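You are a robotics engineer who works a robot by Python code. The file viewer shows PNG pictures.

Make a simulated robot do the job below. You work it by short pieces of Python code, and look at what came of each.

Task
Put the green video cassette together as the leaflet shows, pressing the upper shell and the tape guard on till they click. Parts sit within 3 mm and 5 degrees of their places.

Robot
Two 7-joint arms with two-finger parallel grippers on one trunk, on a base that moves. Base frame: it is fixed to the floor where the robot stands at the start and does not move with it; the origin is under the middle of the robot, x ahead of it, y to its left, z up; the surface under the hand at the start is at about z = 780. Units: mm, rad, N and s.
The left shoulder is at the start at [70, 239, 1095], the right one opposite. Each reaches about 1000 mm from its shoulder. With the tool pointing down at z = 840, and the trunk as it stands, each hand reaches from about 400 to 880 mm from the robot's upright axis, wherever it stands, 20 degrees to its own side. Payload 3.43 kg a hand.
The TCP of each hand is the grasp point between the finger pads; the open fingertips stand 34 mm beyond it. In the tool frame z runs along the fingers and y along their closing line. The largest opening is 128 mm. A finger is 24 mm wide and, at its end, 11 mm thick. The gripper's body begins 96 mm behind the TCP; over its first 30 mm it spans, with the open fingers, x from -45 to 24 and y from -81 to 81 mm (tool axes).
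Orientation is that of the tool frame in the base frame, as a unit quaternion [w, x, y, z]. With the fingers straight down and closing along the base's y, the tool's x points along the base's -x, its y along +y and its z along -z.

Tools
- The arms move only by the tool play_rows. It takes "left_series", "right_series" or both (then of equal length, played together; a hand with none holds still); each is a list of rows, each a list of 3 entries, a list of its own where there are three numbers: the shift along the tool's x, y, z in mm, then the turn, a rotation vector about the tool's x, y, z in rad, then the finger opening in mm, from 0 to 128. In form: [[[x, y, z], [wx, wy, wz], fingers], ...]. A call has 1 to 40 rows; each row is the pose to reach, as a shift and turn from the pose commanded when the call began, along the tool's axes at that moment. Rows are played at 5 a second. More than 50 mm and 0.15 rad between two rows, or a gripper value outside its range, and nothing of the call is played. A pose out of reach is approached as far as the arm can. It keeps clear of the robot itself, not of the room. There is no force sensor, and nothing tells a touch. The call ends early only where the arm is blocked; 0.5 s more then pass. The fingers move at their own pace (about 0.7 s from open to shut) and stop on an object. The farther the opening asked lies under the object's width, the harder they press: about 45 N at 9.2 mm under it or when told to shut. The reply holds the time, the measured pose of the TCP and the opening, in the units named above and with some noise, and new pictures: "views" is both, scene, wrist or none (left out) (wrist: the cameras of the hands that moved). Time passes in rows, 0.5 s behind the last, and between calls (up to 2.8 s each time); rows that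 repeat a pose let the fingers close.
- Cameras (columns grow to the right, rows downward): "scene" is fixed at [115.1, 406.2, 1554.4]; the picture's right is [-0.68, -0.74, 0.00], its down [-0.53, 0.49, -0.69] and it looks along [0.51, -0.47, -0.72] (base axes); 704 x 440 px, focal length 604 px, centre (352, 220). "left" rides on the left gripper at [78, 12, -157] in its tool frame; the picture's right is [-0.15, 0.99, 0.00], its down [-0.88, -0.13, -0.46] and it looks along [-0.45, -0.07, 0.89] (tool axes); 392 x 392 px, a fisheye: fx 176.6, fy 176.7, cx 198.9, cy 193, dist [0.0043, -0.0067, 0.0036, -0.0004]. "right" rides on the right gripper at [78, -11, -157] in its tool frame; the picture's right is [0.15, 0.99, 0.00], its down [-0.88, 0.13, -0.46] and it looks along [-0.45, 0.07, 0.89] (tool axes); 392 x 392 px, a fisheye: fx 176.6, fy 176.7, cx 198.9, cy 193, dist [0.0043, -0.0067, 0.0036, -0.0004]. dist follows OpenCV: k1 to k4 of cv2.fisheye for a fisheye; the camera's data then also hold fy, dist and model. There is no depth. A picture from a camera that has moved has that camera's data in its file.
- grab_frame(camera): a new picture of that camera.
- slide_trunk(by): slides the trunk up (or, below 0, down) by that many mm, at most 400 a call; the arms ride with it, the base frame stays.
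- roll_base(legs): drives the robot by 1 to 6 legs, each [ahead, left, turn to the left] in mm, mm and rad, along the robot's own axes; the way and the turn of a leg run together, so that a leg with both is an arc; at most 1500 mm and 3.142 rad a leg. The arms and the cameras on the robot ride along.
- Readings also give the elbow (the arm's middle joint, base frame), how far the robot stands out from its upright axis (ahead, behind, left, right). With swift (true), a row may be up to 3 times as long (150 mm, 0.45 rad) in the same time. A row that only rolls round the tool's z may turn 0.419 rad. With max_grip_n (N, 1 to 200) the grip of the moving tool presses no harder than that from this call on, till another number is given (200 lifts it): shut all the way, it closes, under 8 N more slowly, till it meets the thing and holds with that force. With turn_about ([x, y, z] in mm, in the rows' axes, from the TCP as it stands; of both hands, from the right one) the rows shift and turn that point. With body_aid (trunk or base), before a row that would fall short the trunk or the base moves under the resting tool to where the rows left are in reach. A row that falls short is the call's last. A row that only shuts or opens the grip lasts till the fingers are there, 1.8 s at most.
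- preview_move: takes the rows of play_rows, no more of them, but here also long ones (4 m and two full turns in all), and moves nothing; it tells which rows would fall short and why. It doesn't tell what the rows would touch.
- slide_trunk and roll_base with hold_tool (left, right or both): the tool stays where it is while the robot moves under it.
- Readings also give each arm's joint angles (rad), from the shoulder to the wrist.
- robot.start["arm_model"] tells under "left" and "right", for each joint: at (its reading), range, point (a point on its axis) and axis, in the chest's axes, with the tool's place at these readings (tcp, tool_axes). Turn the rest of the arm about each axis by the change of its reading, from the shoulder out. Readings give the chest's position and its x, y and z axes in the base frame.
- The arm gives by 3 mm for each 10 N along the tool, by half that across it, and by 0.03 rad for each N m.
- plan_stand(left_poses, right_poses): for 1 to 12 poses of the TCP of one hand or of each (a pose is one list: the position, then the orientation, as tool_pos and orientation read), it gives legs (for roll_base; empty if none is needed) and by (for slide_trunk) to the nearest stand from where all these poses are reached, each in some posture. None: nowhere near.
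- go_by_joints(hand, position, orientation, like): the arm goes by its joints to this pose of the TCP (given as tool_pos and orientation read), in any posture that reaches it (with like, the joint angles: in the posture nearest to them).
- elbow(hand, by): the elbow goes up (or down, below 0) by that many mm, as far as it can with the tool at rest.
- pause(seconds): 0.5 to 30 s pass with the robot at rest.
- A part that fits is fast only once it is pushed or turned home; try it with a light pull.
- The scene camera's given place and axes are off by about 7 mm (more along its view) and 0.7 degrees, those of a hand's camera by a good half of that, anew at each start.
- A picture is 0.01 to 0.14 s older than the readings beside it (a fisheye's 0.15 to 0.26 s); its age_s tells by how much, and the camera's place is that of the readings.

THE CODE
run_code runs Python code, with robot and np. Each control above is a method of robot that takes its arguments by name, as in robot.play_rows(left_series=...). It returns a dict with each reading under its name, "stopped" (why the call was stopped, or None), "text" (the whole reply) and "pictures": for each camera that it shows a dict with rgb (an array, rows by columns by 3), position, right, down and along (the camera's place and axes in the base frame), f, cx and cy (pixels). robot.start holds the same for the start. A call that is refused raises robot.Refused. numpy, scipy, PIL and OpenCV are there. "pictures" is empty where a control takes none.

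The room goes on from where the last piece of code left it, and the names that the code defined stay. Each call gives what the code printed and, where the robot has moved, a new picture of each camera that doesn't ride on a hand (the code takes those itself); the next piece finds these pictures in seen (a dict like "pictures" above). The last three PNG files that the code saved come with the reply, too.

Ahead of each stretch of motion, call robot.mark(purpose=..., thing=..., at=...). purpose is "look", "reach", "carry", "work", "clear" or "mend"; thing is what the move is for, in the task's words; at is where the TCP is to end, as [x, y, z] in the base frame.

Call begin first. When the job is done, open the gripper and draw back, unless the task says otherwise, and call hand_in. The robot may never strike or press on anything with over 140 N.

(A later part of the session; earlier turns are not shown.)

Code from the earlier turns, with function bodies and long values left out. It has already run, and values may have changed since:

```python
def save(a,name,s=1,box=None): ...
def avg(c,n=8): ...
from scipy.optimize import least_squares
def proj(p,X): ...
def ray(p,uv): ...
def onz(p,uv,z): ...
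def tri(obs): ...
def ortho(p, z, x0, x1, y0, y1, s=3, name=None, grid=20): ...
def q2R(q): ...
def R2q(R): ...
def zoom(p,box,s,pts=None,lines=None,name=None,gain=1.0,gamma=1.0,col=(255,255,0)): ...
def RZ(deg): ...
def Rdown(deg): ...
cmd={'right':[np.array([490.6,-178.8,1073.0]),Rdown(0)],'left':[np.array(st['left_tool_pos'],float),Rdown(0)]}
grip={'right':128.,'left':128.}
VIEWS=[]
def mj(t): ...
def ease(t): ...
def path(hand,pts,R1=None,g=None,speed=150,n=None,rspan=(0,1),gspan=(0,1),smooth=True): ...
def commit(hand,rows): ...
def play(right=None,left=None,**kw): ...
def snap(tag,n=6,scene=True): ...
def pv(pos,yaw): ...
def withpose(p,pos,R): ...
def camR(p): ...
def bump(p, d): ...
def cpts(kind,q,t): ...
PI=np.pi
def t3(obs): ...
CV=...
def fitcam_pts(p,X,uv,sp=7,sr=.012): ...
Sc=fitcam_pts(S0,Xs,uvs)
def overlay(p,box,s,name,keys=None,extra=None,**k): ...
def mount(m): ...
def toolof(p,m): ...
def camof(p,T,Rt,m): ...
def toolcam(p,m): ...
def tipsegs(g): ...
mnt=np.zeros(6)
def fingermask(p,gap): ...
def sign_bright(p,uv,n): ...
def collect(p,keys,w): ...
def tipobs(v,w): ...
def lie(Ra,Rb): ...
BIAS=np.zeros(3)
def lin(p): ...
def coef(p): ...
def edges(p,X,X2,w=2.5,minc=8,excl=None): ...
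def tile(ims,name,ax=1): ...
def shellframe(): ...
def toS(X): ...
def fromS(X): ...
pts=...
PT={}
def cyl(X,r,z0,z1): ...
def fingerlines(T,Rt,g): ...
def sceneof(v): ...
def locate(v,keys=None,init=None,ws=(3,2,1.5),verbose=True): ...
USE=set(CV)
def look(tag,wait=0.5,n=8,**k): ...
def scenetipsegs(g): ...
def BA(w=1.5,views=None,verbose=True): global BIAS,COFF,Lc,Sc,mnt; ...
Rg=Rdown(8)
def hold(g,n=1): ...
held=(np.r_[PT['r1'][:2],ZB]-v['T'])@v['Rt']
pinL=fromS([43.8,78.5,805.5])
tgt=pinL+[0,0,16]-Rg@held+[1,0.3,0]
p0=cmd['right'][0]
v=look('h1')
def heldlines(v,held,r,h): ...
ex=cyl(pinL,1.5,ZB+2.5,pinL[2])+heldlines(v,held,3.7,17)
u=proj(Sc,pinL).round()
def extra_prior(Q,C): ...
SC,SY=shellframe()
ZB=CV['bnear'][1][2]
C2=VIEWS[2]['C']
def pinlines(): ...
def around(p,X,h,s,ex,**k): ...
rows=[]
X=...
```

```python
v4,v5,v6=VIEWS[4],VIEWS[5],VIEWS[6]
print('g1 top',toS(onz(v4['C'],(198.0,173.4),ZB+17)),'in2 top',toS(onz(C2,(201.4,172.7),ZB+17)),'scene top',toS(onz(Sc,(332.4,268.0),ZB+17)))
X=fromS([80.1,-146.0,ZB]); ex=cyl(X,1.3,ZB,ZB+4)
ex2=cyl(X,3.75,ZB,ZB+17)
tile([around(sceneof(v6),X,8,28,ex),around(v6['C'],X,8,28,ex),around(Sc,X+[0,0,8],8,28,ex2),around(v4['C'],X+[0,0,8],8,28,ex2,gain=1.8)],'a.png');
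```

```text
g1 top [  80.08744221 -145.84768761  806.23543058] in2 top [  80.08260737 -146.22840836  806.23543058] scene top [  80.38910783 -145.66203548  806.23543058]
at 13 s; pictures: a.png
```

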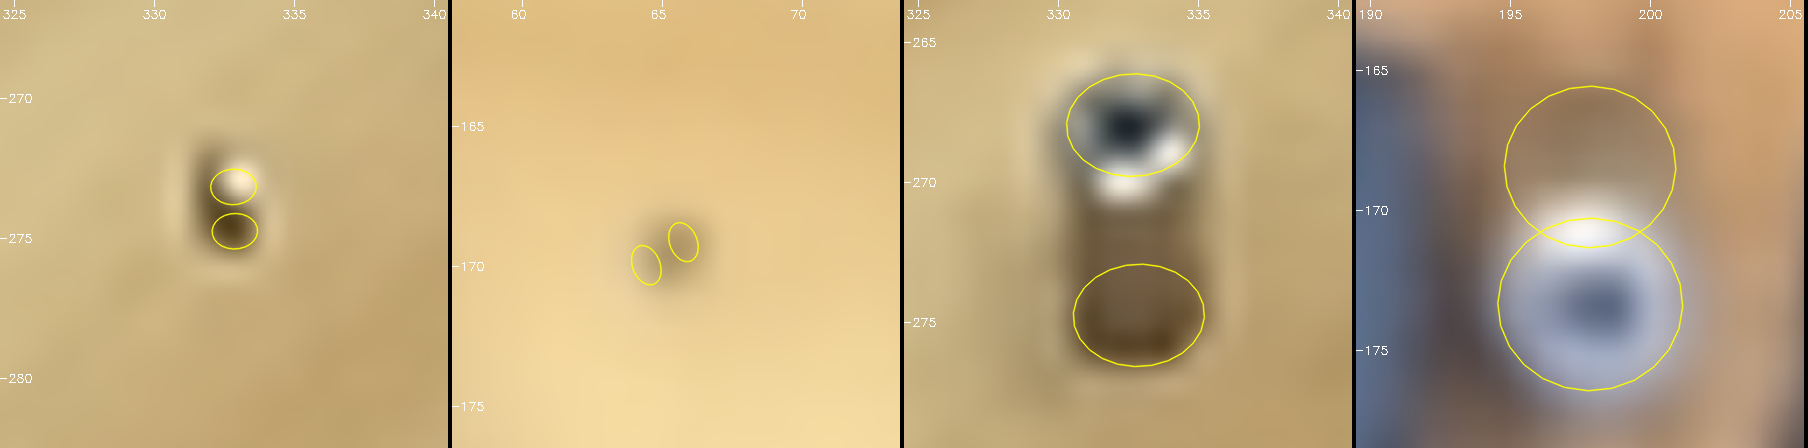

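```python
held=(fromS([80.3,-145.8,ZB])-v5['T'])@v5['Rt']; print(held); held[1]=-0.15
pinL=fromS([43.9,78.4,ZB+16.7])
def foot(v): return v['T']+v['Rt']@held
d=pinL+[0,0,2.5]-foot(v6); print(d)
p0=cmd['right'][0]
r=play(path('right',[p0+d*[1,1,.4],p0+d],Rg,0,n=4))
v=look('h1b'); print('foot-pin',(foot(v)-pinL)@RZ(SY))
ex=pinlines()+heldlines(v,held,3.8,17)
tile([around(v['C'],pinL,20,22,ex,gamma=.7),around(sceneof(v),pinL,20,22,ex,gamma=.7)],'a.png');
```

```text
[ 3.44912885 -0.30057867 45.71635479]
[  1.12555908  -2.74870759 -14.00572219]
t 13.8 stopped None | R cmd [522.2 226.8 853.5] read [521.4, 226.4, 852.4] [0.0, -0.069, 0.998, 0.0] gap 7.4 j [1.569, -0.225, -1.585, 1.332, -1.573, 1.555, -1.723]
t 14.3 read [521.3, 226.5, 852.3] gap 7.4
7 h1b cam in cmd tool [  79.81   -9.99 -157.38] cam in read tool [  78.82   -9.95 -158.6 ]
holeL 40:0.15 holeR 40:0.10 hubF 40:0.10 hubE 12:0.08 bnear 52:0.10 bright 6:0.10 labN 17:0.09 sfar 23:0.05
h1b T [520.97 228.19 853.42] -cmd [-1.27  1.4  -0.1 ] [ 0.  -0.8  0.9] tip-cmd [-1.24  1.4  -0.1 ]
foot-pin [ 0.01204418 -0.73945136  1.76092711]
at 14 s; pictures: scene, a.png
```

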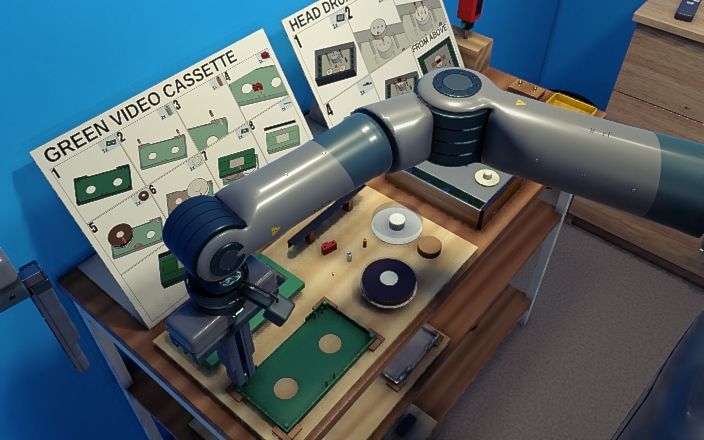

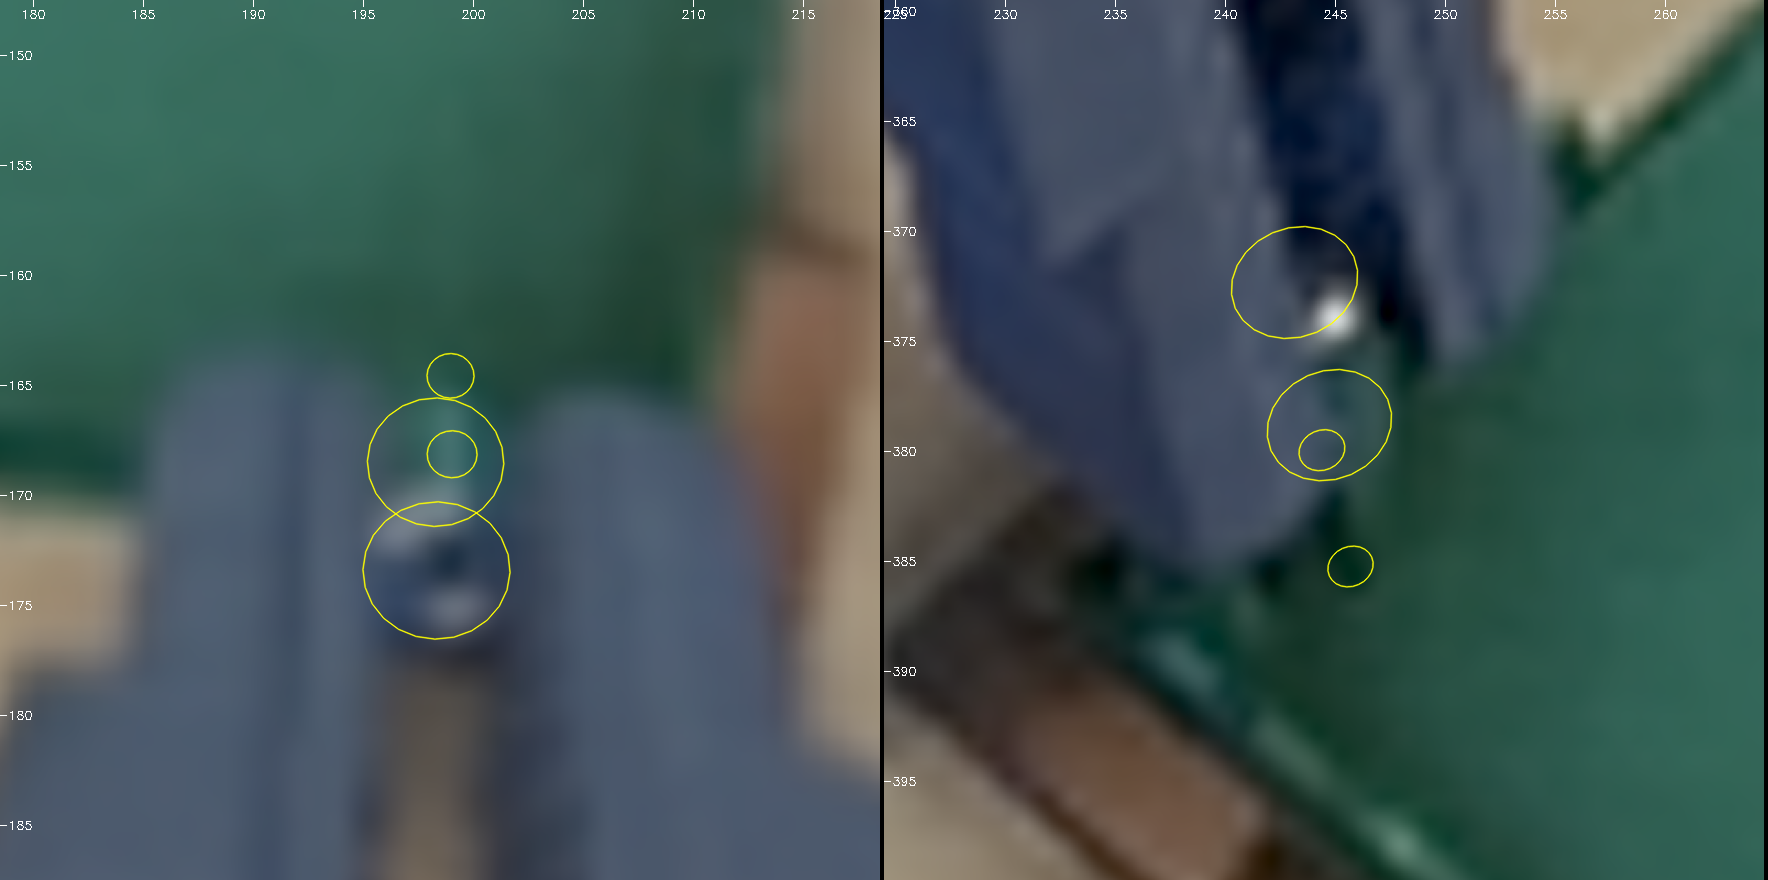

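```python
def rel(ds,g):
    R0_=cmd['right'][1]
    return [[[float(x) for x in R0_.T@np.array(d,float)],[0,0,0],float(g)] for d in ds]
c=RZ(SY)@np.array([0,0.6,0])
r=play(rel([c+[0,0,-.3],c+[0,0,-1.5],c+[0,0,-4],c+[0,0,-6.5]],0))
v=look('i1'); print('foot-pin',(foot(v)-pinL)@RZ(SY))
ex=pinlines()+heldlines(v,held,3.8,17)
vb=VIEWS[-2]
tile([zoom(vb['R'],(186,158,212,184),24,gamma=.7),zoom(v['R'],(186,158,212,184),24,gamma=.7),around(sceneof(v),pinL,13,24,ex,gamma=.7)],'a.png');
```

```text
t 15.6 stopped None | R cmd [522.2 227.4 847. ] read [521.2, 227.2, 846.2] [0.0, -0.069, 0.998, 0.0] gap 7.4 j [1.559, -0.227, -1.593, 1.328, -1.581, 1.546, -1.724]
t 16.1 read [521.1, 227.3, 846.1] gap 7.4
8 i1 cam in cmd tool [  79.66  -10.91 -155.68] cam in read tool [  78.57  -11.09 -156.6 ]
holeL 40:0.15 holeR 40:0.10 hubF 39:0.10 bnear 50:0.10 labN 15:0.09 sfar 23:0.14
i1 T [521.   228.72 845.73] -cmd [-1.17  1.33 -1.29] [ 0.6 -2.1  1.6] tip-cmd [-1.08  1.35 -1.29]
foot-pin [ 0.16859895 -0.2052043  -5.93260209]
at 16 s; pictures: scene, a.png
```

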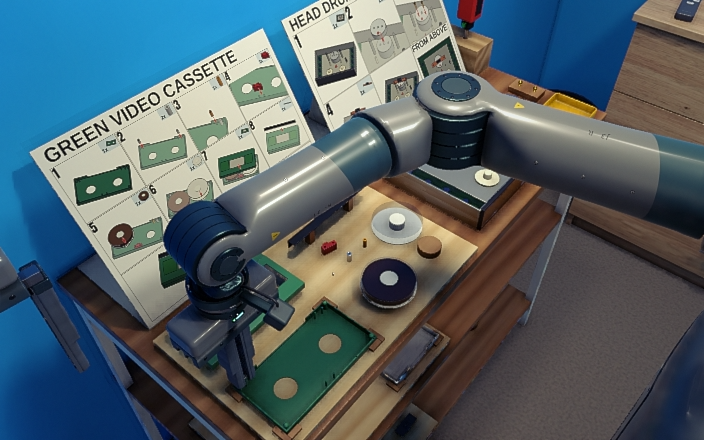

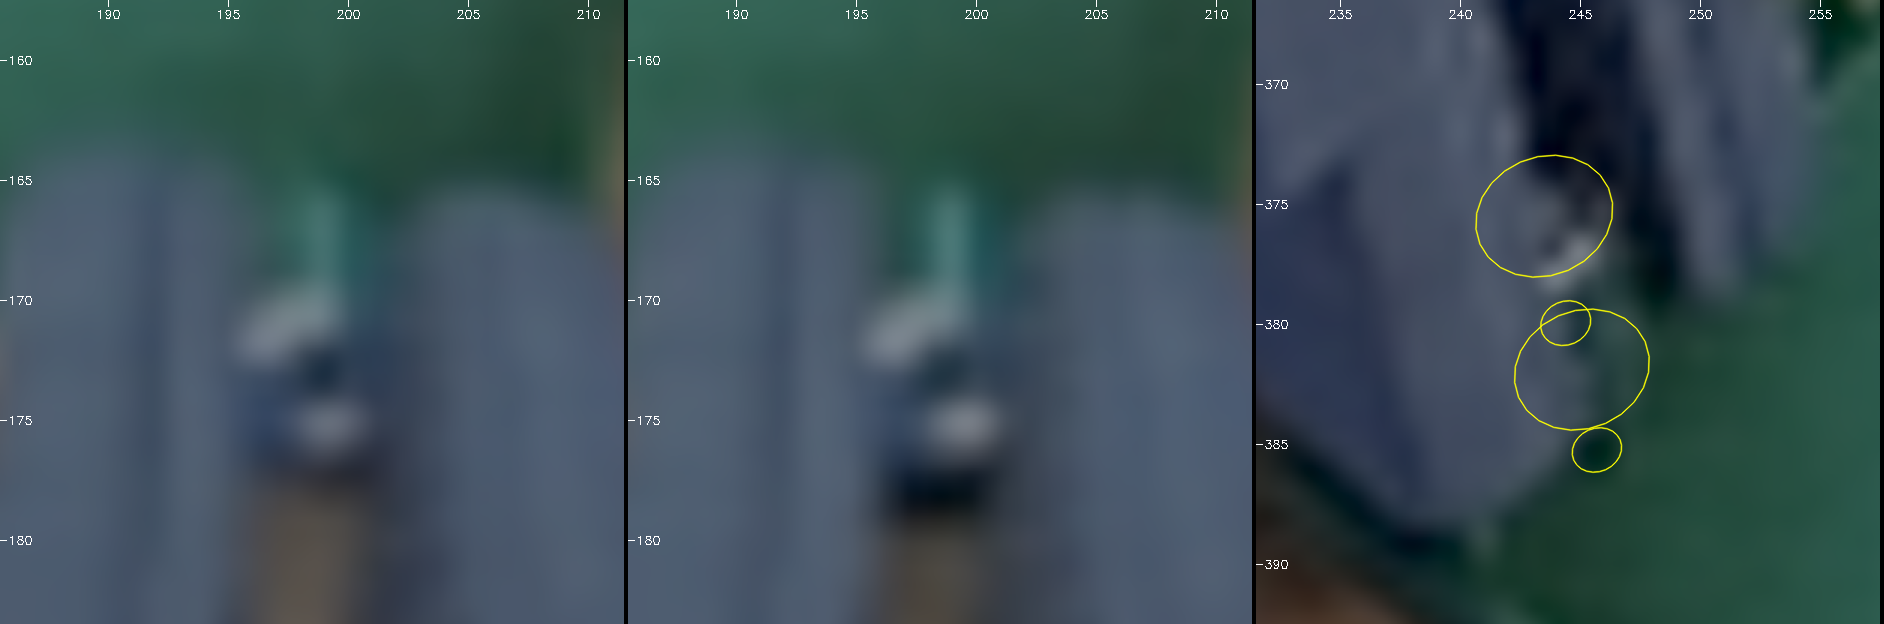

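```python
r=play(rel([[0,0,-2],[0,0,-3.6],[0,0,-3.6]],0))
robot.mark(purpose='clear',thing='first steel guide roller',at=(cmd['right'][0]+[0,0,25]).tolist())
r=play(hold(16))
r2=fromS([80.1,-185.8,ZB]); 
tgt=r2+[0,0,17-5.5+34]-Rg@[3.5,0,0]+[1.0,0.2,-.2]
robot.mark(purpose='reach',thing='second steel guide roller',at=tgt.tolist())
p0=cmd['right'][0]
r=play(path('right',[p0+[0,0,28],[555,100,875],tgt+[0,0,32],tgt],Rg,16,n=15))
v=look('g2'); print('roller in tool',(r2-v['T'])@v['Rt'])
ex=cyl(r2,3.8,ZB,ZB+17); ex1=cyl(pinL,3.8,ZB+2.4,ZB+19.4)
tile([tile([around(v['C'],r2+[0,0,12],18,18,ex,gamma=.7),around(sceneof(v),pinL,12,27,ex1,gamma=.7),around(v['C'],pinL,12,27,ex1,gamma=.7)],None)],'a.png',0);
```

```text
t 16.7 stopped None | R cmd [522.2 227.4 843.4] read [522.1, 227.2, 843.8] [0.0, -0.069, 0.998, 0.0] gap 7.4 j [1.557, -0.227, -1.595, 1.332, -1.583, 1.543, -1.723]
t 17.3 stopped None | R cmd [522.2 227.4 843.4] read [522.1, 227.4, 843.8] [0.0, -0.069, 0.998, 0.001] gap 16.3 j [1.555, -0.227, -1.595, 1.33, -1.583, 1.543, -1.724]
t 20.8 stopped None | R cmd [594.3 -27.7 834.5] read [593.5, -27.2, 834.4] [0.0, -0.069, 0.998, 0.0] gap 16.3 j [1.539, 0.337, -1.592, 1.691, -1.607, 1.541, -1.927]
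t 21.3 read [593.5, -27.1, 834.3] gap 16.3
9 g2 cam in cmd tool [  78.9   -10.23 -158.66] cam in read tool [  78.16  -11.05 -158.9 ]
holeL 40:0.20 holeR 40:0.20 hubF 40:0.10 hubE 40:0.05 bnear 70:0.10 bright 22:0.10 labN 20:0.19 labL 8:0.05 labR 8:0.05 sfar 24:0.08
g2 T [593.11 -26.96 835.11] -cmd [-1.2   0.73  0.58] [ 0.6 -3.5  1.5] tip-cmd [-1.06  0.75  0.58]
roller in tool [ 3.59896189 -0.94632548 45.86499954]
at 21 s; pictures: scene, a.png
```

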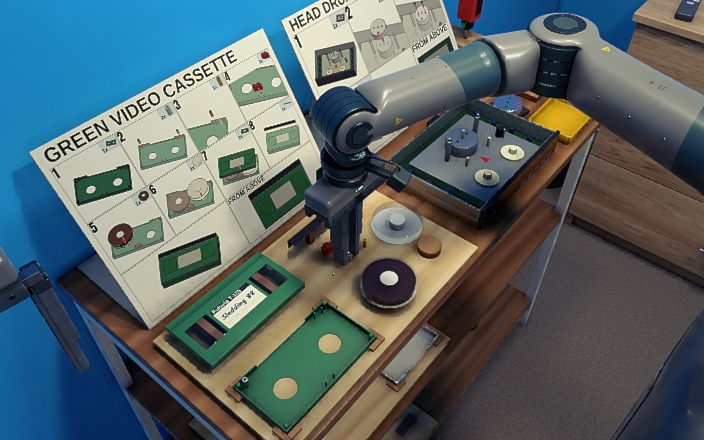

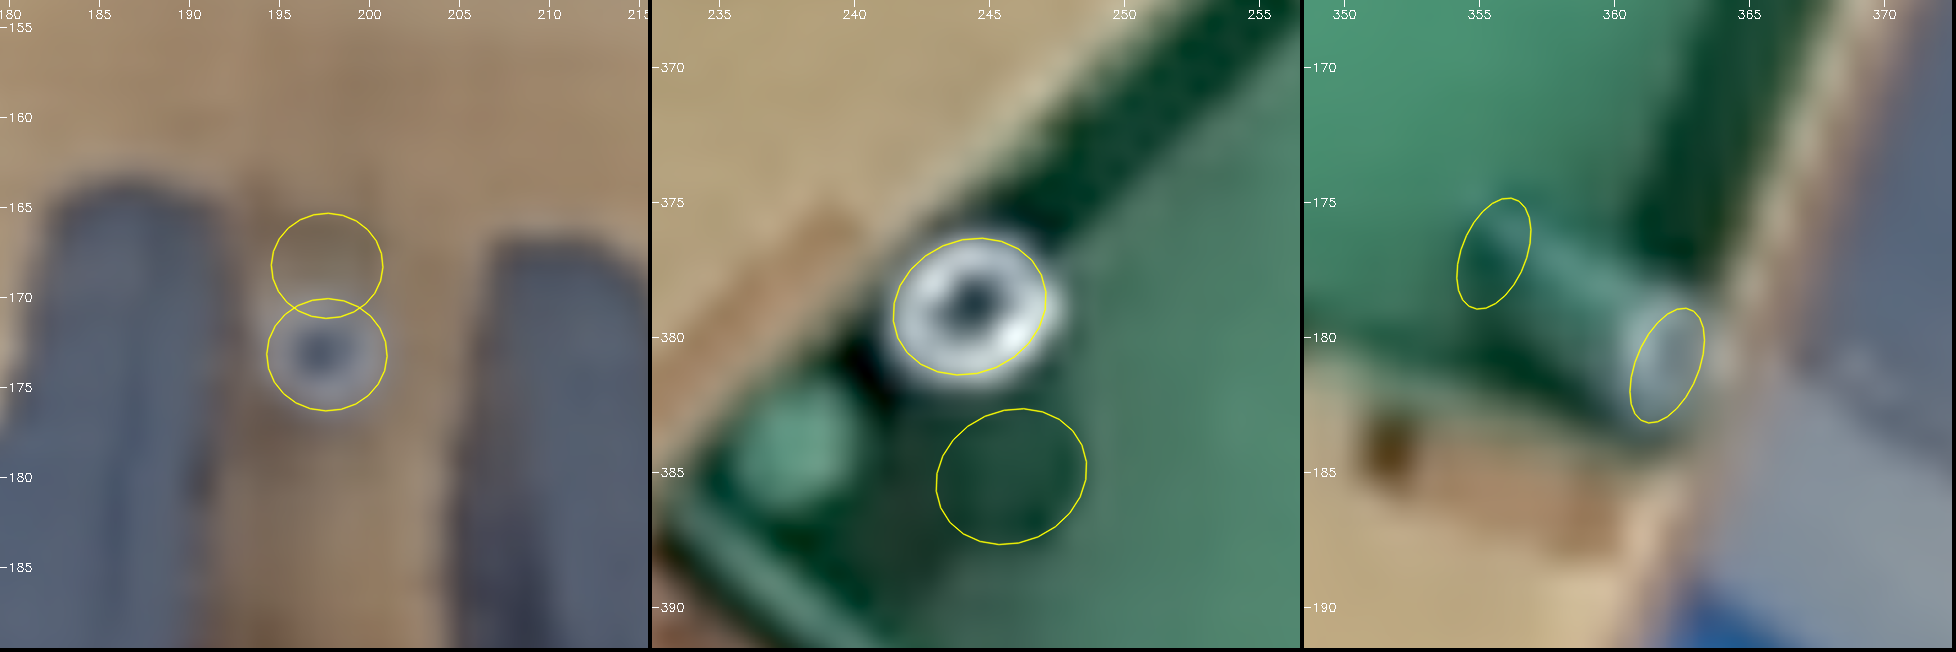

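```python
def refit_circle(p,k,free=(0,1,3),w=1.5,q=None):
    q=CV[k][1].copy() if q is None else np.array(q,float); t=np.linspace(0,2*PI,60,endpoint=False)
    for it in range(3):
        ok,uv,n=edges(p,cpts('c',q,t),cpts('c',q,t+.01),w)
        def f(x):
            qq=q.copy(); qq[list(free)]+=x; return ((uv-proj(p,cpts('c',qq,t)))*n).sum(1)[ok]
        s=least_squares(f,np.zeros(len(free)),loss='soft_l1',f_scale=.2); q[list(free)]+=s.x
    return q
for k in('holeL','holeR'):
    print(k,np.round(refit_circle(sceneof(v),k)-refit_circle(Sc,k),2))
c=Rg@np.array([0,-.7,0])
robot.mark(purpose='reach',thing='second steel guide roller',at=(cmd['right'][0]+c).tolist())
r=play(rel([c],16)+rel([c],0)*4)
v=look('g2c'); held=(r2-v['T'])@v['Rt']; print('held',held); vg=v
tile([around(v['C'],r2+[0,0,12],18,18,ex,gamma=.7),zoom(v5['R'],(180,154,216,190),18,gamma=.7)],'a.png');
```

```text
holeL [ 0.43  0.58  0.   -0.03]
holeR [0.34 0.49 0.   0.01]
t 22.7 stopped None | R cmd [594.4 -28.4 834.5] read [593.8, -27.3, 834.8] [-0.002, -0.07, 0.998, -0.001] gap 6.9 j [1.541, 0.337, -1.592, 1.688, -1.606, 1.543, -1.929]
t 23.2 read [593.7, -27.2, 834.8] gap 6.9
10 g2c cam in cmd tool [  78.75  -11.37 -158.26] cam in read tool [  78.88  -12.87 -157.65]
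holeL 40:0.20 holeR 40:0.15 hubF 40:0.10 hubE 40:0.05 bnear 70:0.10 bright 22:0.10 labN 20:0.14 labL 8:0.05 labR 8:0.08 sfar 24:0.10
g2c T [593.63 -27.91 835.22] -cmd [-0.77  0.47  0.69] [-1.1 -1.4  1.8] tip-cmd [-0.72  0.42  0.69]
held [ 3.87229048  0.13603984 45.98301362]
at 23 s; pictures: scene, a.png
```

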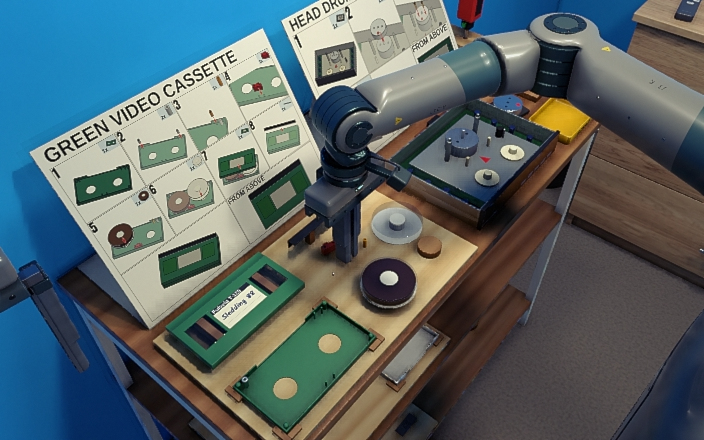

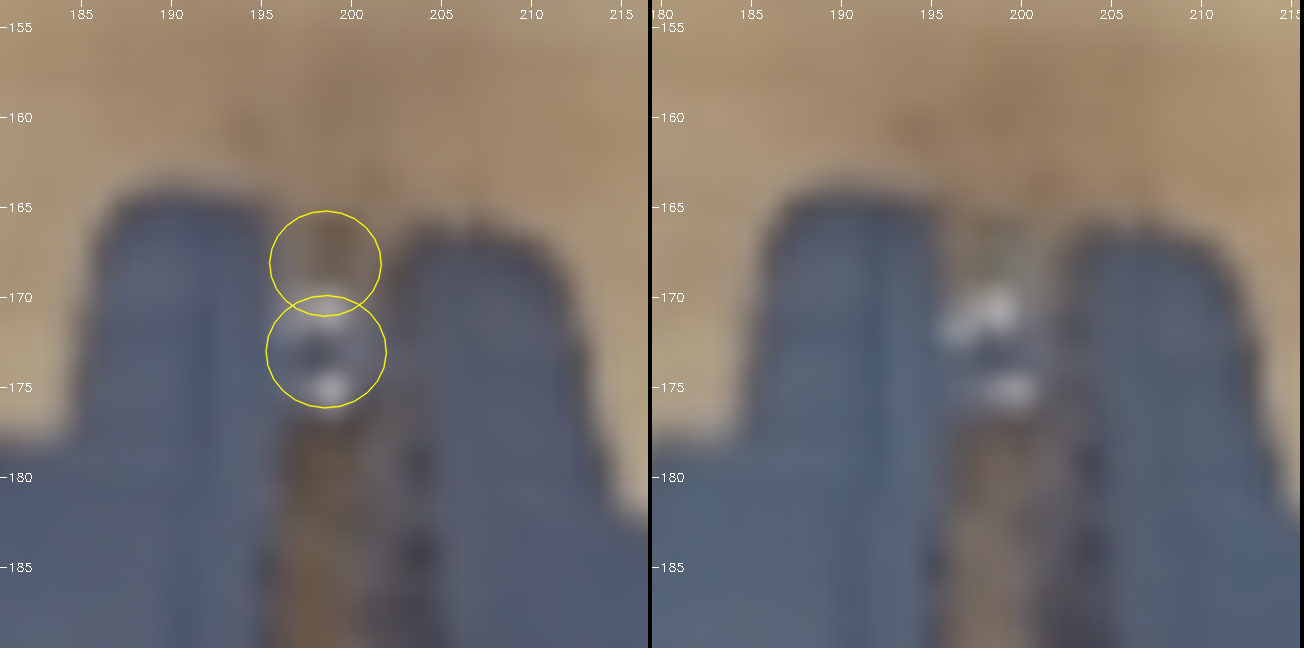

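```python
BASE={k:CV[k][1].copy() for k in CV}; SC0,SY0=SC.copy(),SY
REF={k:refit_circle(Sc,k) for k in('holeL','holeR')}
for i in range(4,11): print(i,VIEWS[i]['tag'],[np.round(refit_circle(sceneof(VIEWS[i]),k)-REF[k],2)[:2] for k in REF])
SHK=('holeL','holeR','sfar')
SH=np.zeros(3)
def shq(k,sh):
    q=BASE[k].copy(); c,s=np.cos(sh[2]),np.sin(sh[2]); d=q[:2]-SC0
    q[:2]=SC0+sh[:2]+[c*d[0]-s*d[1],s*d[0]+c*d[1]]
    if CV[k][0]=='l': q[3]+=sh[2]
    return q
def setshell(sh):
    global SH,SC,SY
    SH=np.array(sh,float); SC=SC0+SH[:2]; SY=SY0+np.degrees(SH[2])
    for k in SHK: CV[k][1]=shq(k,SH)
def locate(v,keys=None,init=None,ws=(3,2,1.5),verbose=True,shell=True,sprior=.4):
    p=v['R']
    c=camof(p,v['cmd'][0],v['cmd'][1],mnt) if init is None else withpose(p,init['position'],camR(init))
    keys=[k for k in CV if k in v['use']] if keys is None else keys
    sh0=SH.copy(); sh=SH.copy(); sc=np.array([1,1,1,.003,.003,.003,1,1,.01])
    for w in ws:
        O=collect(c,keys,w)
        def res(cc,sh):
            return [(((uv-proj(cc,cpts(CV[k][0],shq(k,sh) if k in SHK else CV[k][1],t)))*n).sum(1)+BIAS[0]*sb) for k,t,uv,n,sb in O]
        def f(d):
            d=d*sc; cc=bump(c,d[:6]); e=np.concatenate(res(cc,sh+d[6:]))/.25*.6
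            e=np.sign(e)*np.sqrt(np.log1p(e**2)); T,Rt=toolof(cc,mnt)
            return np.r_[e,(T-v['cmd'][0])/3,lie(Rt,v['cmd'][1])/.004,(sh+d[6:]-sh0)/np.array([1,1,.005])/(sprior if shell else .001)]
        s=least_squares(f,np.zeros(9)); d=s.x*sc; c=bump(c,d[:6]); sh=sh+d[6:]
    setshell(sh)
    v['C']=c; T,Rt=toolof(c,mnt); v['T']=T; v['Rt']=Rt; v['SH']=sh.copy()
    if verbose:
        print(' '.join('%s %d:%.2f'%(o[0],len(e),np.median(np.abs(e))) for o,e in zip(O,res(c,sh))))
        print(v['tag'],'T',np.round(T,2),'-cmd',np.round(T-v['cmd'][0],2),np.round(lie(Rt,v['cmd'][1])*1e3,1),'shell',np.round(sh*[1,1,1e3],2))
    return T,Rt
setshell([.39,.53,0])
for i in(9,10): locate(VIEWS[i])
held=(r2-vg['T'])@vg['Rt']; print(held)
```

```text
4 g1 [array([-0.  ,  0.02]), array([ 0., -0.])]
5 g1c [array([0.01, 0.08]), array([-0.01,  0.04])]
6 h1 [array([0.02, 0.08]), array([0.01, 0.04])]
7 h1b [array([0.02, 0.09]), array([0.01, 0.05])]
8 i1 [array([0.32, 0.28]), array([0.03, 0.24])]
9 g2 [array([0.43, 0.58]), array([0.34, 0.49])]
10 g2c [array([0.43, 0.58]), array([0.33, 0.5 ])]
holeL 40:0.20 holeR 40:0.08 hubF 40:0.10 hubE 40:0.06 bnear 70:0.10 bright 22:0.10 labN 20:0.08 labL 7:0.05 labR 8:0.05 sfar 24:0.08
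g2 T [593.27 -27.   835.15] -cmd [-1.03  0.69  0.61] [ 1.1 -1.7  0.5] shell [ 0.39  0.52 -0.14]
holeL 40:0.16 holeR 40:0.09 hubF 40:0.05 hubE 40:0.05 bnear 70:0.10 bright 22:0.10 labN 20:0.05 labL 8:0.03 labR 8:0.07 sfar 24:0.10
g2c T [593.77 -27.94 835.26] -cmd [-0.63  0.44  0.73] [-0.6  0.1  0.9] shell [ 0.4   0.49 -0.31]
[ 3.94875322  0.14729771 46.02938677]
at 23 s; pictures: none, as the robot has not moved
```

```python
held[1]=0.0; held[0]=3.8
def pinR_(): return fromS([43.9,-78.5,ZB+16.7])
tgt=pinR_()+[0,0,3.5]-Rg@held+[1.0,-1.0,0]
robot.mark(purpose='carry',thing='second steel guide roller onto the outer right pin',at=(tgt-[0,0,12]).tolist())
p0=cmd['right'][0]
r=play(path('right',[p0+[0,0,14],p0+[0,0,40],tgt+[0,0,20],tgt],Rg,0,n=11))
v=look('h2'); print('foot-pin',(foot(v)-pinR_())@RZ(SY))
ex=pinlines()+heldlines(v,held,3.8,17)
tile([around(v['C'],pinR_(),20,22,ex,gamma=.7),around(sceneof(v),pinR_(),20,22,ex,gamma=.7)],'a.png');
```

```text
t 26.0 stopped None | R cmd [544.3  72.9 855.5] read [543.0, 71.6, 853.5] [-0.002, -0.07, 0.998, -0.001] gap 6.9 j [1.564, 0.138, -1.573, 1.688, -1.58, 1.569, -1.733]
t 26.5 read [543.2, 71.8, 853.6] gap 6.9
11 h2 cam in cmd tool [  79.41  -12.47 -156.34] cam in read tool [  78.82  -11.77 -157.86]
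holeL 40:0.11 holeR 40:0.12 hubF 40:0.05 hubE 40:0.10 bnear 80:0.10 bright 22:0.05 labN 7:0.10 sfar 21:0.08
h2 T [542.77  71.83 855.36] -cmd [-1.54 -1.07 -0.11] [-1.3  2.   0.7] shell [ 0.29  0.44 -0.39]
foot-pin [-0.79269192 -1.98877569  3.39911812]
at 27 s; pictures: scene, a.png
```

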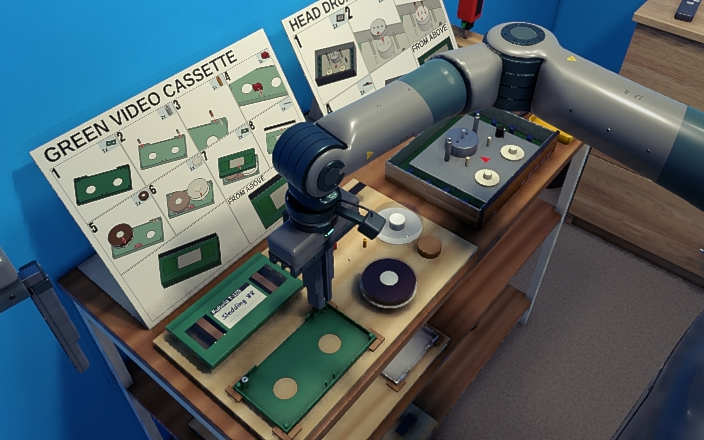

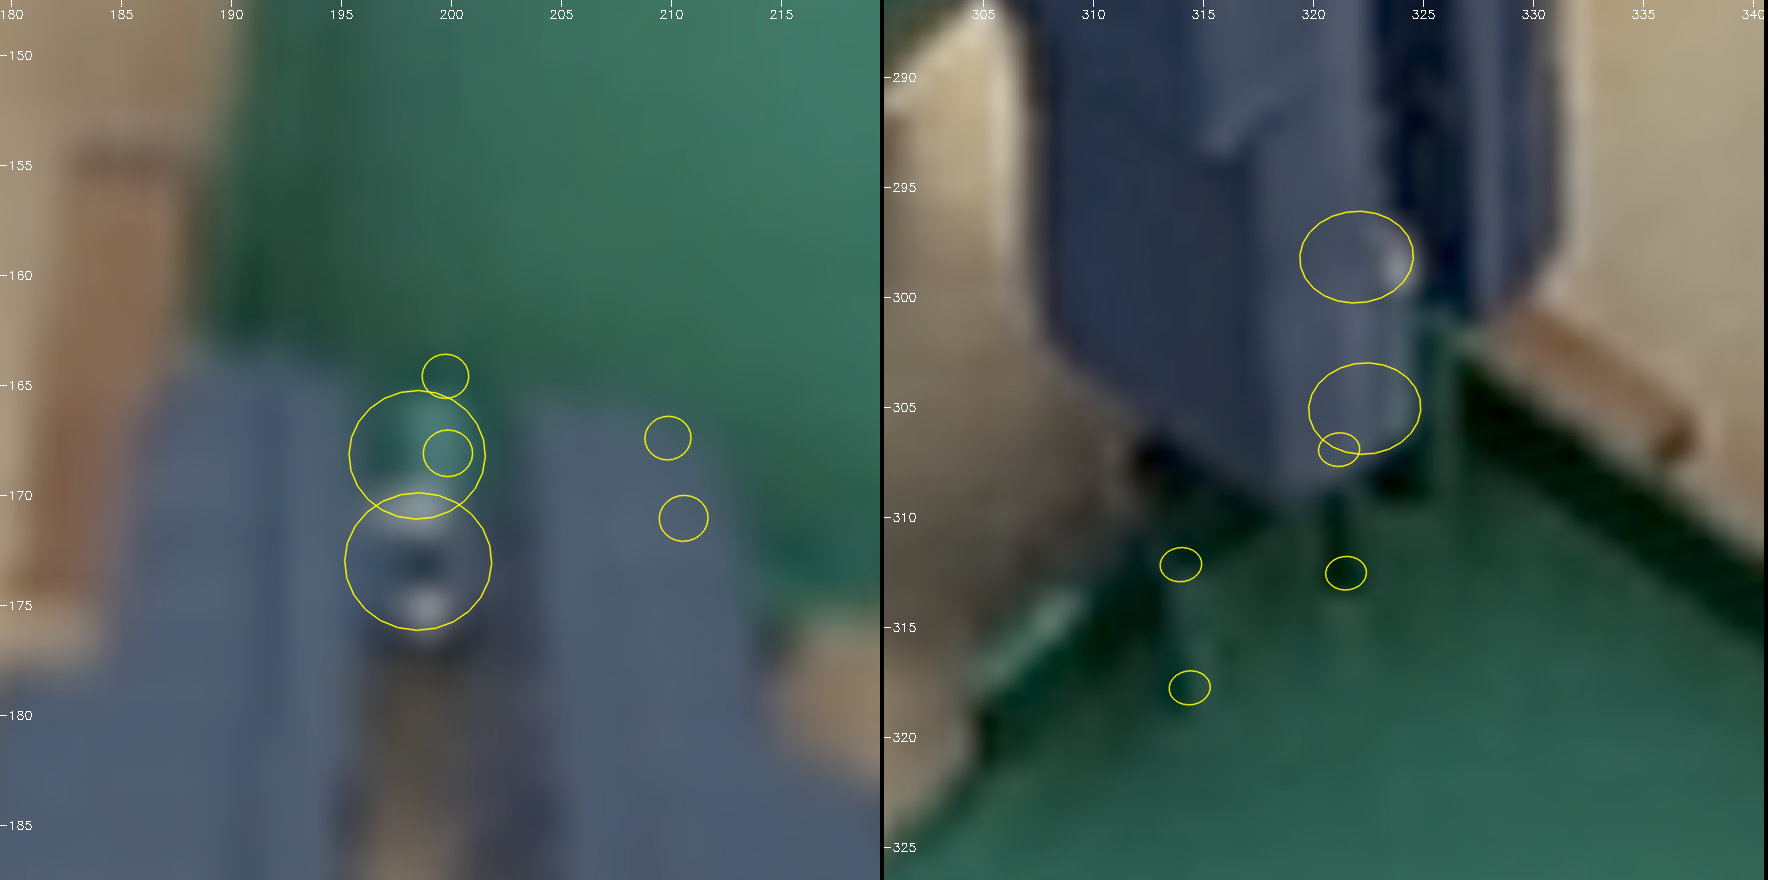

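```python
def align(pin,gap=1.5,aim=(-.15,-.1),tol=.4,tag='al',maxit=3):
    v=VIEWS[-1]
    for it in range(maxit):
        e=(foot(v)-pin())@RZ(SY)-[aim[0],aim[1],gap]
        if np.hypot(e[0],e[1])<tol: break
        d=-RZ(SY)@e
        play(rel([d*[.6,.6,.3],d],grip['right']))
        v=look(tag); print('foot-pin',np.round((foot(v)-pin())@RZ(SY),2))
    return v,(foot(v)-pin())@RZ(SY)
v,e=align(pinR_,tol=.6)
if np.hypot(e[0]+.15,e[1]+.1)<.6:
    c=-RZ(SY)@np.array([e[0]+.15,e[1]+.1,0]); dz=e[2]+5
    r=play(rel([c+[0,0,-.3],c+[0,0,-.3*dz],c+[0,0,-.7*dz],c+[0,0,-dz]],0))
    vb=v; v=look('i2'); print('foot-pin',(foot(v)-pinR_())@RZ(SY))
    ex=pinlines()+heldlines(v,held,3.8,17)
    tile([zoom(vb['R'],(186,158,212,184),24,gamma=.7),zoom(v['R'],(186,158,212,184),24,gamma=.7),around(sceneof(v),pinR_(),13,24,ex,gamma=.7)],'a.png');
```

```text
t 27.3 stopped None | R cmd [544.7  74.9 853.6] read [544.2, 74.2, 851.9] [-0.002, -0.07, 0.998, -0.001] gap 6.9 j [1.562, 0.133, -1.574, 1.681, -1.583, 1.567, -1.733]
t 27.8 read [542.3, 75.0, 852.8] gap 6.9
12 al cam in cmd tool [  79.94  -11.34 -156.73] cam in read tool [  78.25  -12.05 -157.16]
holeL 40:0.12 holeR 40:0.08 hubF 40:0.05 hubE 40:0.10 bnear 80:0.10 bright 22:0.10 labN 7:0.15 sfar 20:0.10
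al T [542.48  74.22 852.78] -cmd [-2.2  -0.64 -0.79] [-0.9  2.1  0.2] shell [ 0.3   0.4  -0.37]
foot-pin [-0.76  0.48  0.82]
t 28.5 stopped None | R cmd [545.4  74.4 854.2] read [543.8, 72.9, 851.9] [-0.002, -0.07, 0.998, -0.001] gap 6.9 j [1.56, 0.133, -1.574, 1.681, -1.583, 1.566, -1.735]
t 29.0 read [543.9, 73.1, 851.9] gap 6.9
13 al cam in cmd tool [  79.58  -11.81 -155.76] cam in read tool [  78.61  -10.99 -157.76]
holeL 40:0.13 holeR 40:0.12 hubF 40:0.05 hubE 40:0.10 bnear 79:0.10 bright 22:0.10 labN 7:0.10 sfar 21:0.10
al T [543.35  73.82 852.82] -cmd [-2.02 -0.55 -1.42] [-1.1  1.6  0.8] shell [ 0.28  0.49 -0.78]
foot-pin [ 0.11 -0.12  0.86]
t 30.1 stopped None | R cmd [545.1  74.4 848.4] read [543.0, 74.1, 847.8] [-0.003, -0.07, 0.998, -0.001] gap 6.9 j [1.555, 0.133, -1.58, 1.677, -1.588, 1.562, -1.737]
t 30.6 read [543.0, 74.1, 847.3] gap 6.9
14 i2 cam in cmd tool [  79.78  -11.46 -157.52] cam in read tool [  78.63  -11.72 -158.1 ]
holeL 40:0.07 holeR 40:0.15 hubF 40:0.05 hubE 40:0.13 bnear 79:0.10 bright 21:0.15 labN 7:0.05 sfar 21:0.14
i2 T [543.53  73.9  848.14] -cmd [-1.58 -0.46 -0.23] [-1.1  2.7  0.4] shell [ 0.36  0.36 -0.45]
foot-pin [ 0.15913496  0.05497369 -3.80896732]
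at 31 s; pictures: scene, a.png
```

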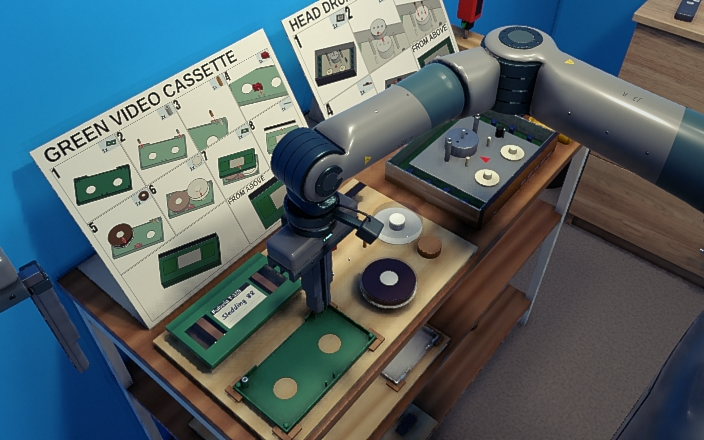

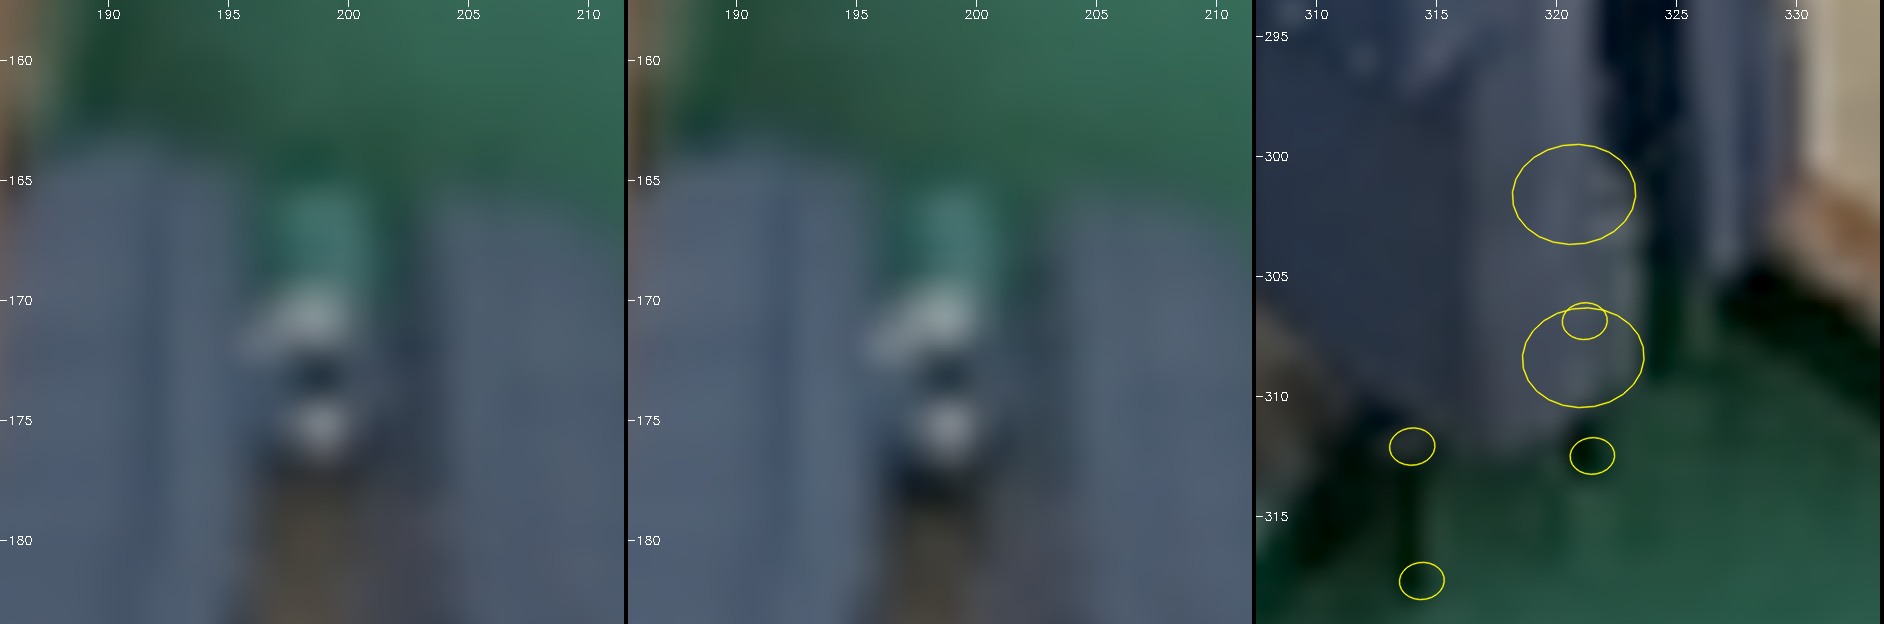

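```python
r=play(rel([[0,0,-2],[0,0,-4.2],[0,0,-5]],0))
vb=v; v=look('i2b'); print('foot-pin',(foot(v)-pinR_())@RZ(SY))
tile([zoom(vb['R'],(186,158,212,184),24,gamma=.7),zoom(v['R'],(186,158,212,184),24,gamma=.7)],'a.png');
C3=VIEWS[3]['C']
ro=np.r_[PT['ro'][:2],ZB]; print(toS(ro))
ex=cyl(ro,2.9,ZB,ZB+18)
tile([around(p,ro+[0,0,9],9,22,ex) for p in(Sc,C3,VIEWS[4]['C'],VIEWS[10]['C'],v['C'])],'b.png');
```

```text
t 31.5 stopped None | R cmd [545.1  74.4 843.4] read [544.0, 73.0, 843.1] [-0.002, -0.07, 0.998, -0.001] gap 6.9 j [1.548, 0.133, -1.585, 1.682, -1.597, 1.557, -1.731]
t 32.0 read [543.9, 72.7, 843.0] gap 6.9
15 i2b cam in cmd tool [  81.14  -11.07 -157.92] cam in read tool [  80.35   -9.52 -157.98]
holeL 40:0.09 holeR 40:0.13 hubF 40:0.10 hubE 40:0.10 bnear 78:0.10 bright 20:0.15 sfar 21:0.13
i2b T [542.46  73.63 843.73] -cmd [-2.64 -0.73  0.35] [-1.1  1.9  0.7] shell [ 0.2   0.3  -1.15]
foot-pin [-6.76027256e-01  6.83217424e-03 -8.22439560e+00]
[  79.72980556 -225.78216733  789.23543058]
at 32 s; pictures: scene, a.png, b.png
```

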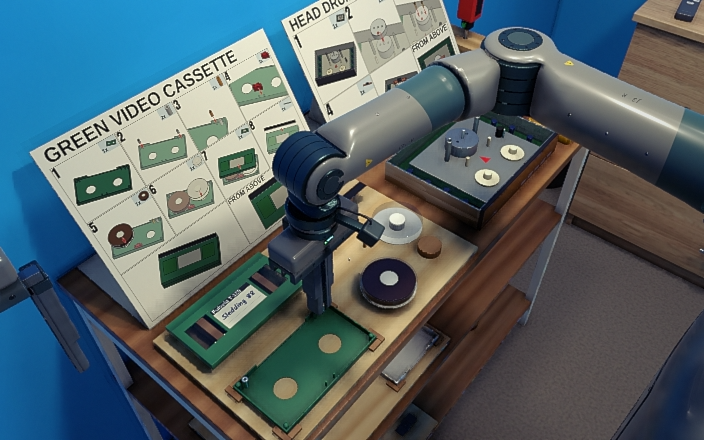

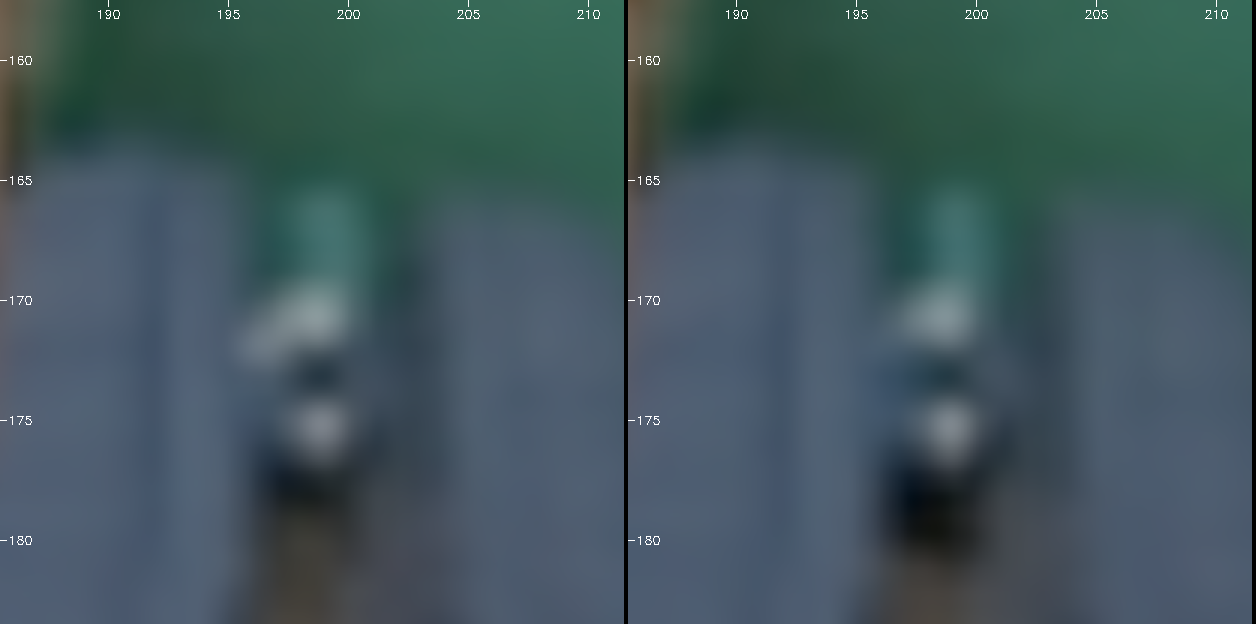

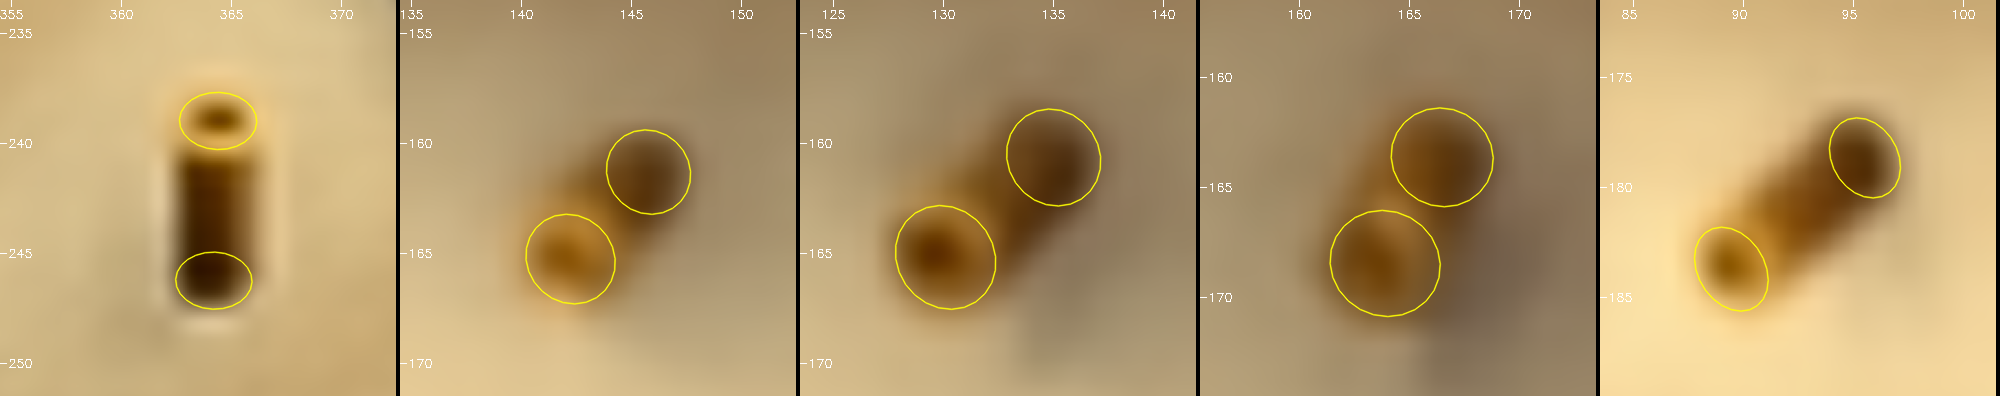

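```python
robot.mark(purpose='clear',thing='second steel guide roller',at=(cmd['right'][0]+[0,0,25]).tolist())
r=play(hold(15))
ro=np.array([594.8,-68.0,ZB])
tgt=ro+[0,0,18-5.3+34]-Rg@[3.5,0,0]+[1.2,-0.2,-.3]
robot.mark(purpose='reach',thing='orange roller',at=tgt.tolist())
p0=cmd['right'][0]
r=play(path('right',[p0+[0,0,12],p0+[0,0,30],tgt+[0,0,36],tgt+[0,0,14],tgt],Rg,15,n=13))
v=look('g3'); print('roller in tool',(ro-v['T'])@v['Rt'])
ex=cyl(ro,2.9,ZB,ZB+18); ex1=cyl(pinR_(),3.8,ZB+2.4,ZB+19.4)
tile([around(v['C'],ro+[0,0,12],18,18,ex,gamma=.7),around(sceneof(v),pinR_(),12,27,ex1,gamma=.7),around(v['C'],pinR_(),12,27,ex1+pinlines(),gamma=.7)],'a.png');
```

```text
t 32.3 stopped None | R cmd [545.1  74.4 843.4] read [544.0, 72.6, 843.1] [-0.003, -0.07, 0.998, -0.001] gap 15.2 j [1.548, 0.134, -1.583, 1.681, -1.595, 1.557, -1.733]
t 35.6 stopped None | R cmd [599.5 -67.7 835.6] read [598.0, -68.1, 832.7] [-0.003, -0.07, 0.998, -0.001] gap 15.2 j [1.543, 0.421, -1.592, 1.724, -1.602, 1.543, -1.977]
t 36.1 read [598.3, -68.0, 832.8] gap 15.2
16 g3 cam in cmd tool [  79.39  -10.44 -155.96] cam in read tool [  79.17  -10.53 -158.3 ]
holeL 40:0.15 holeR 40:0.10 hubF 40:0.05 hubE 40:0.10 bnear 62:0.10 bright 22:0.10 labN 20:0.10 labL 8:0.09 labR 8:0.15 sfar 24:0.08
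g3 T [598.33 -67.86 833.8 ] -cmd [-1.14 -0.15 -1.84] [-1.1  1.2  0.9] shell [ 0.32  0.41 -1.32]
roller in tool [ 3.45043832  0.39621679 44.56588176]
at 36 s; pictures: scene, a.png
```

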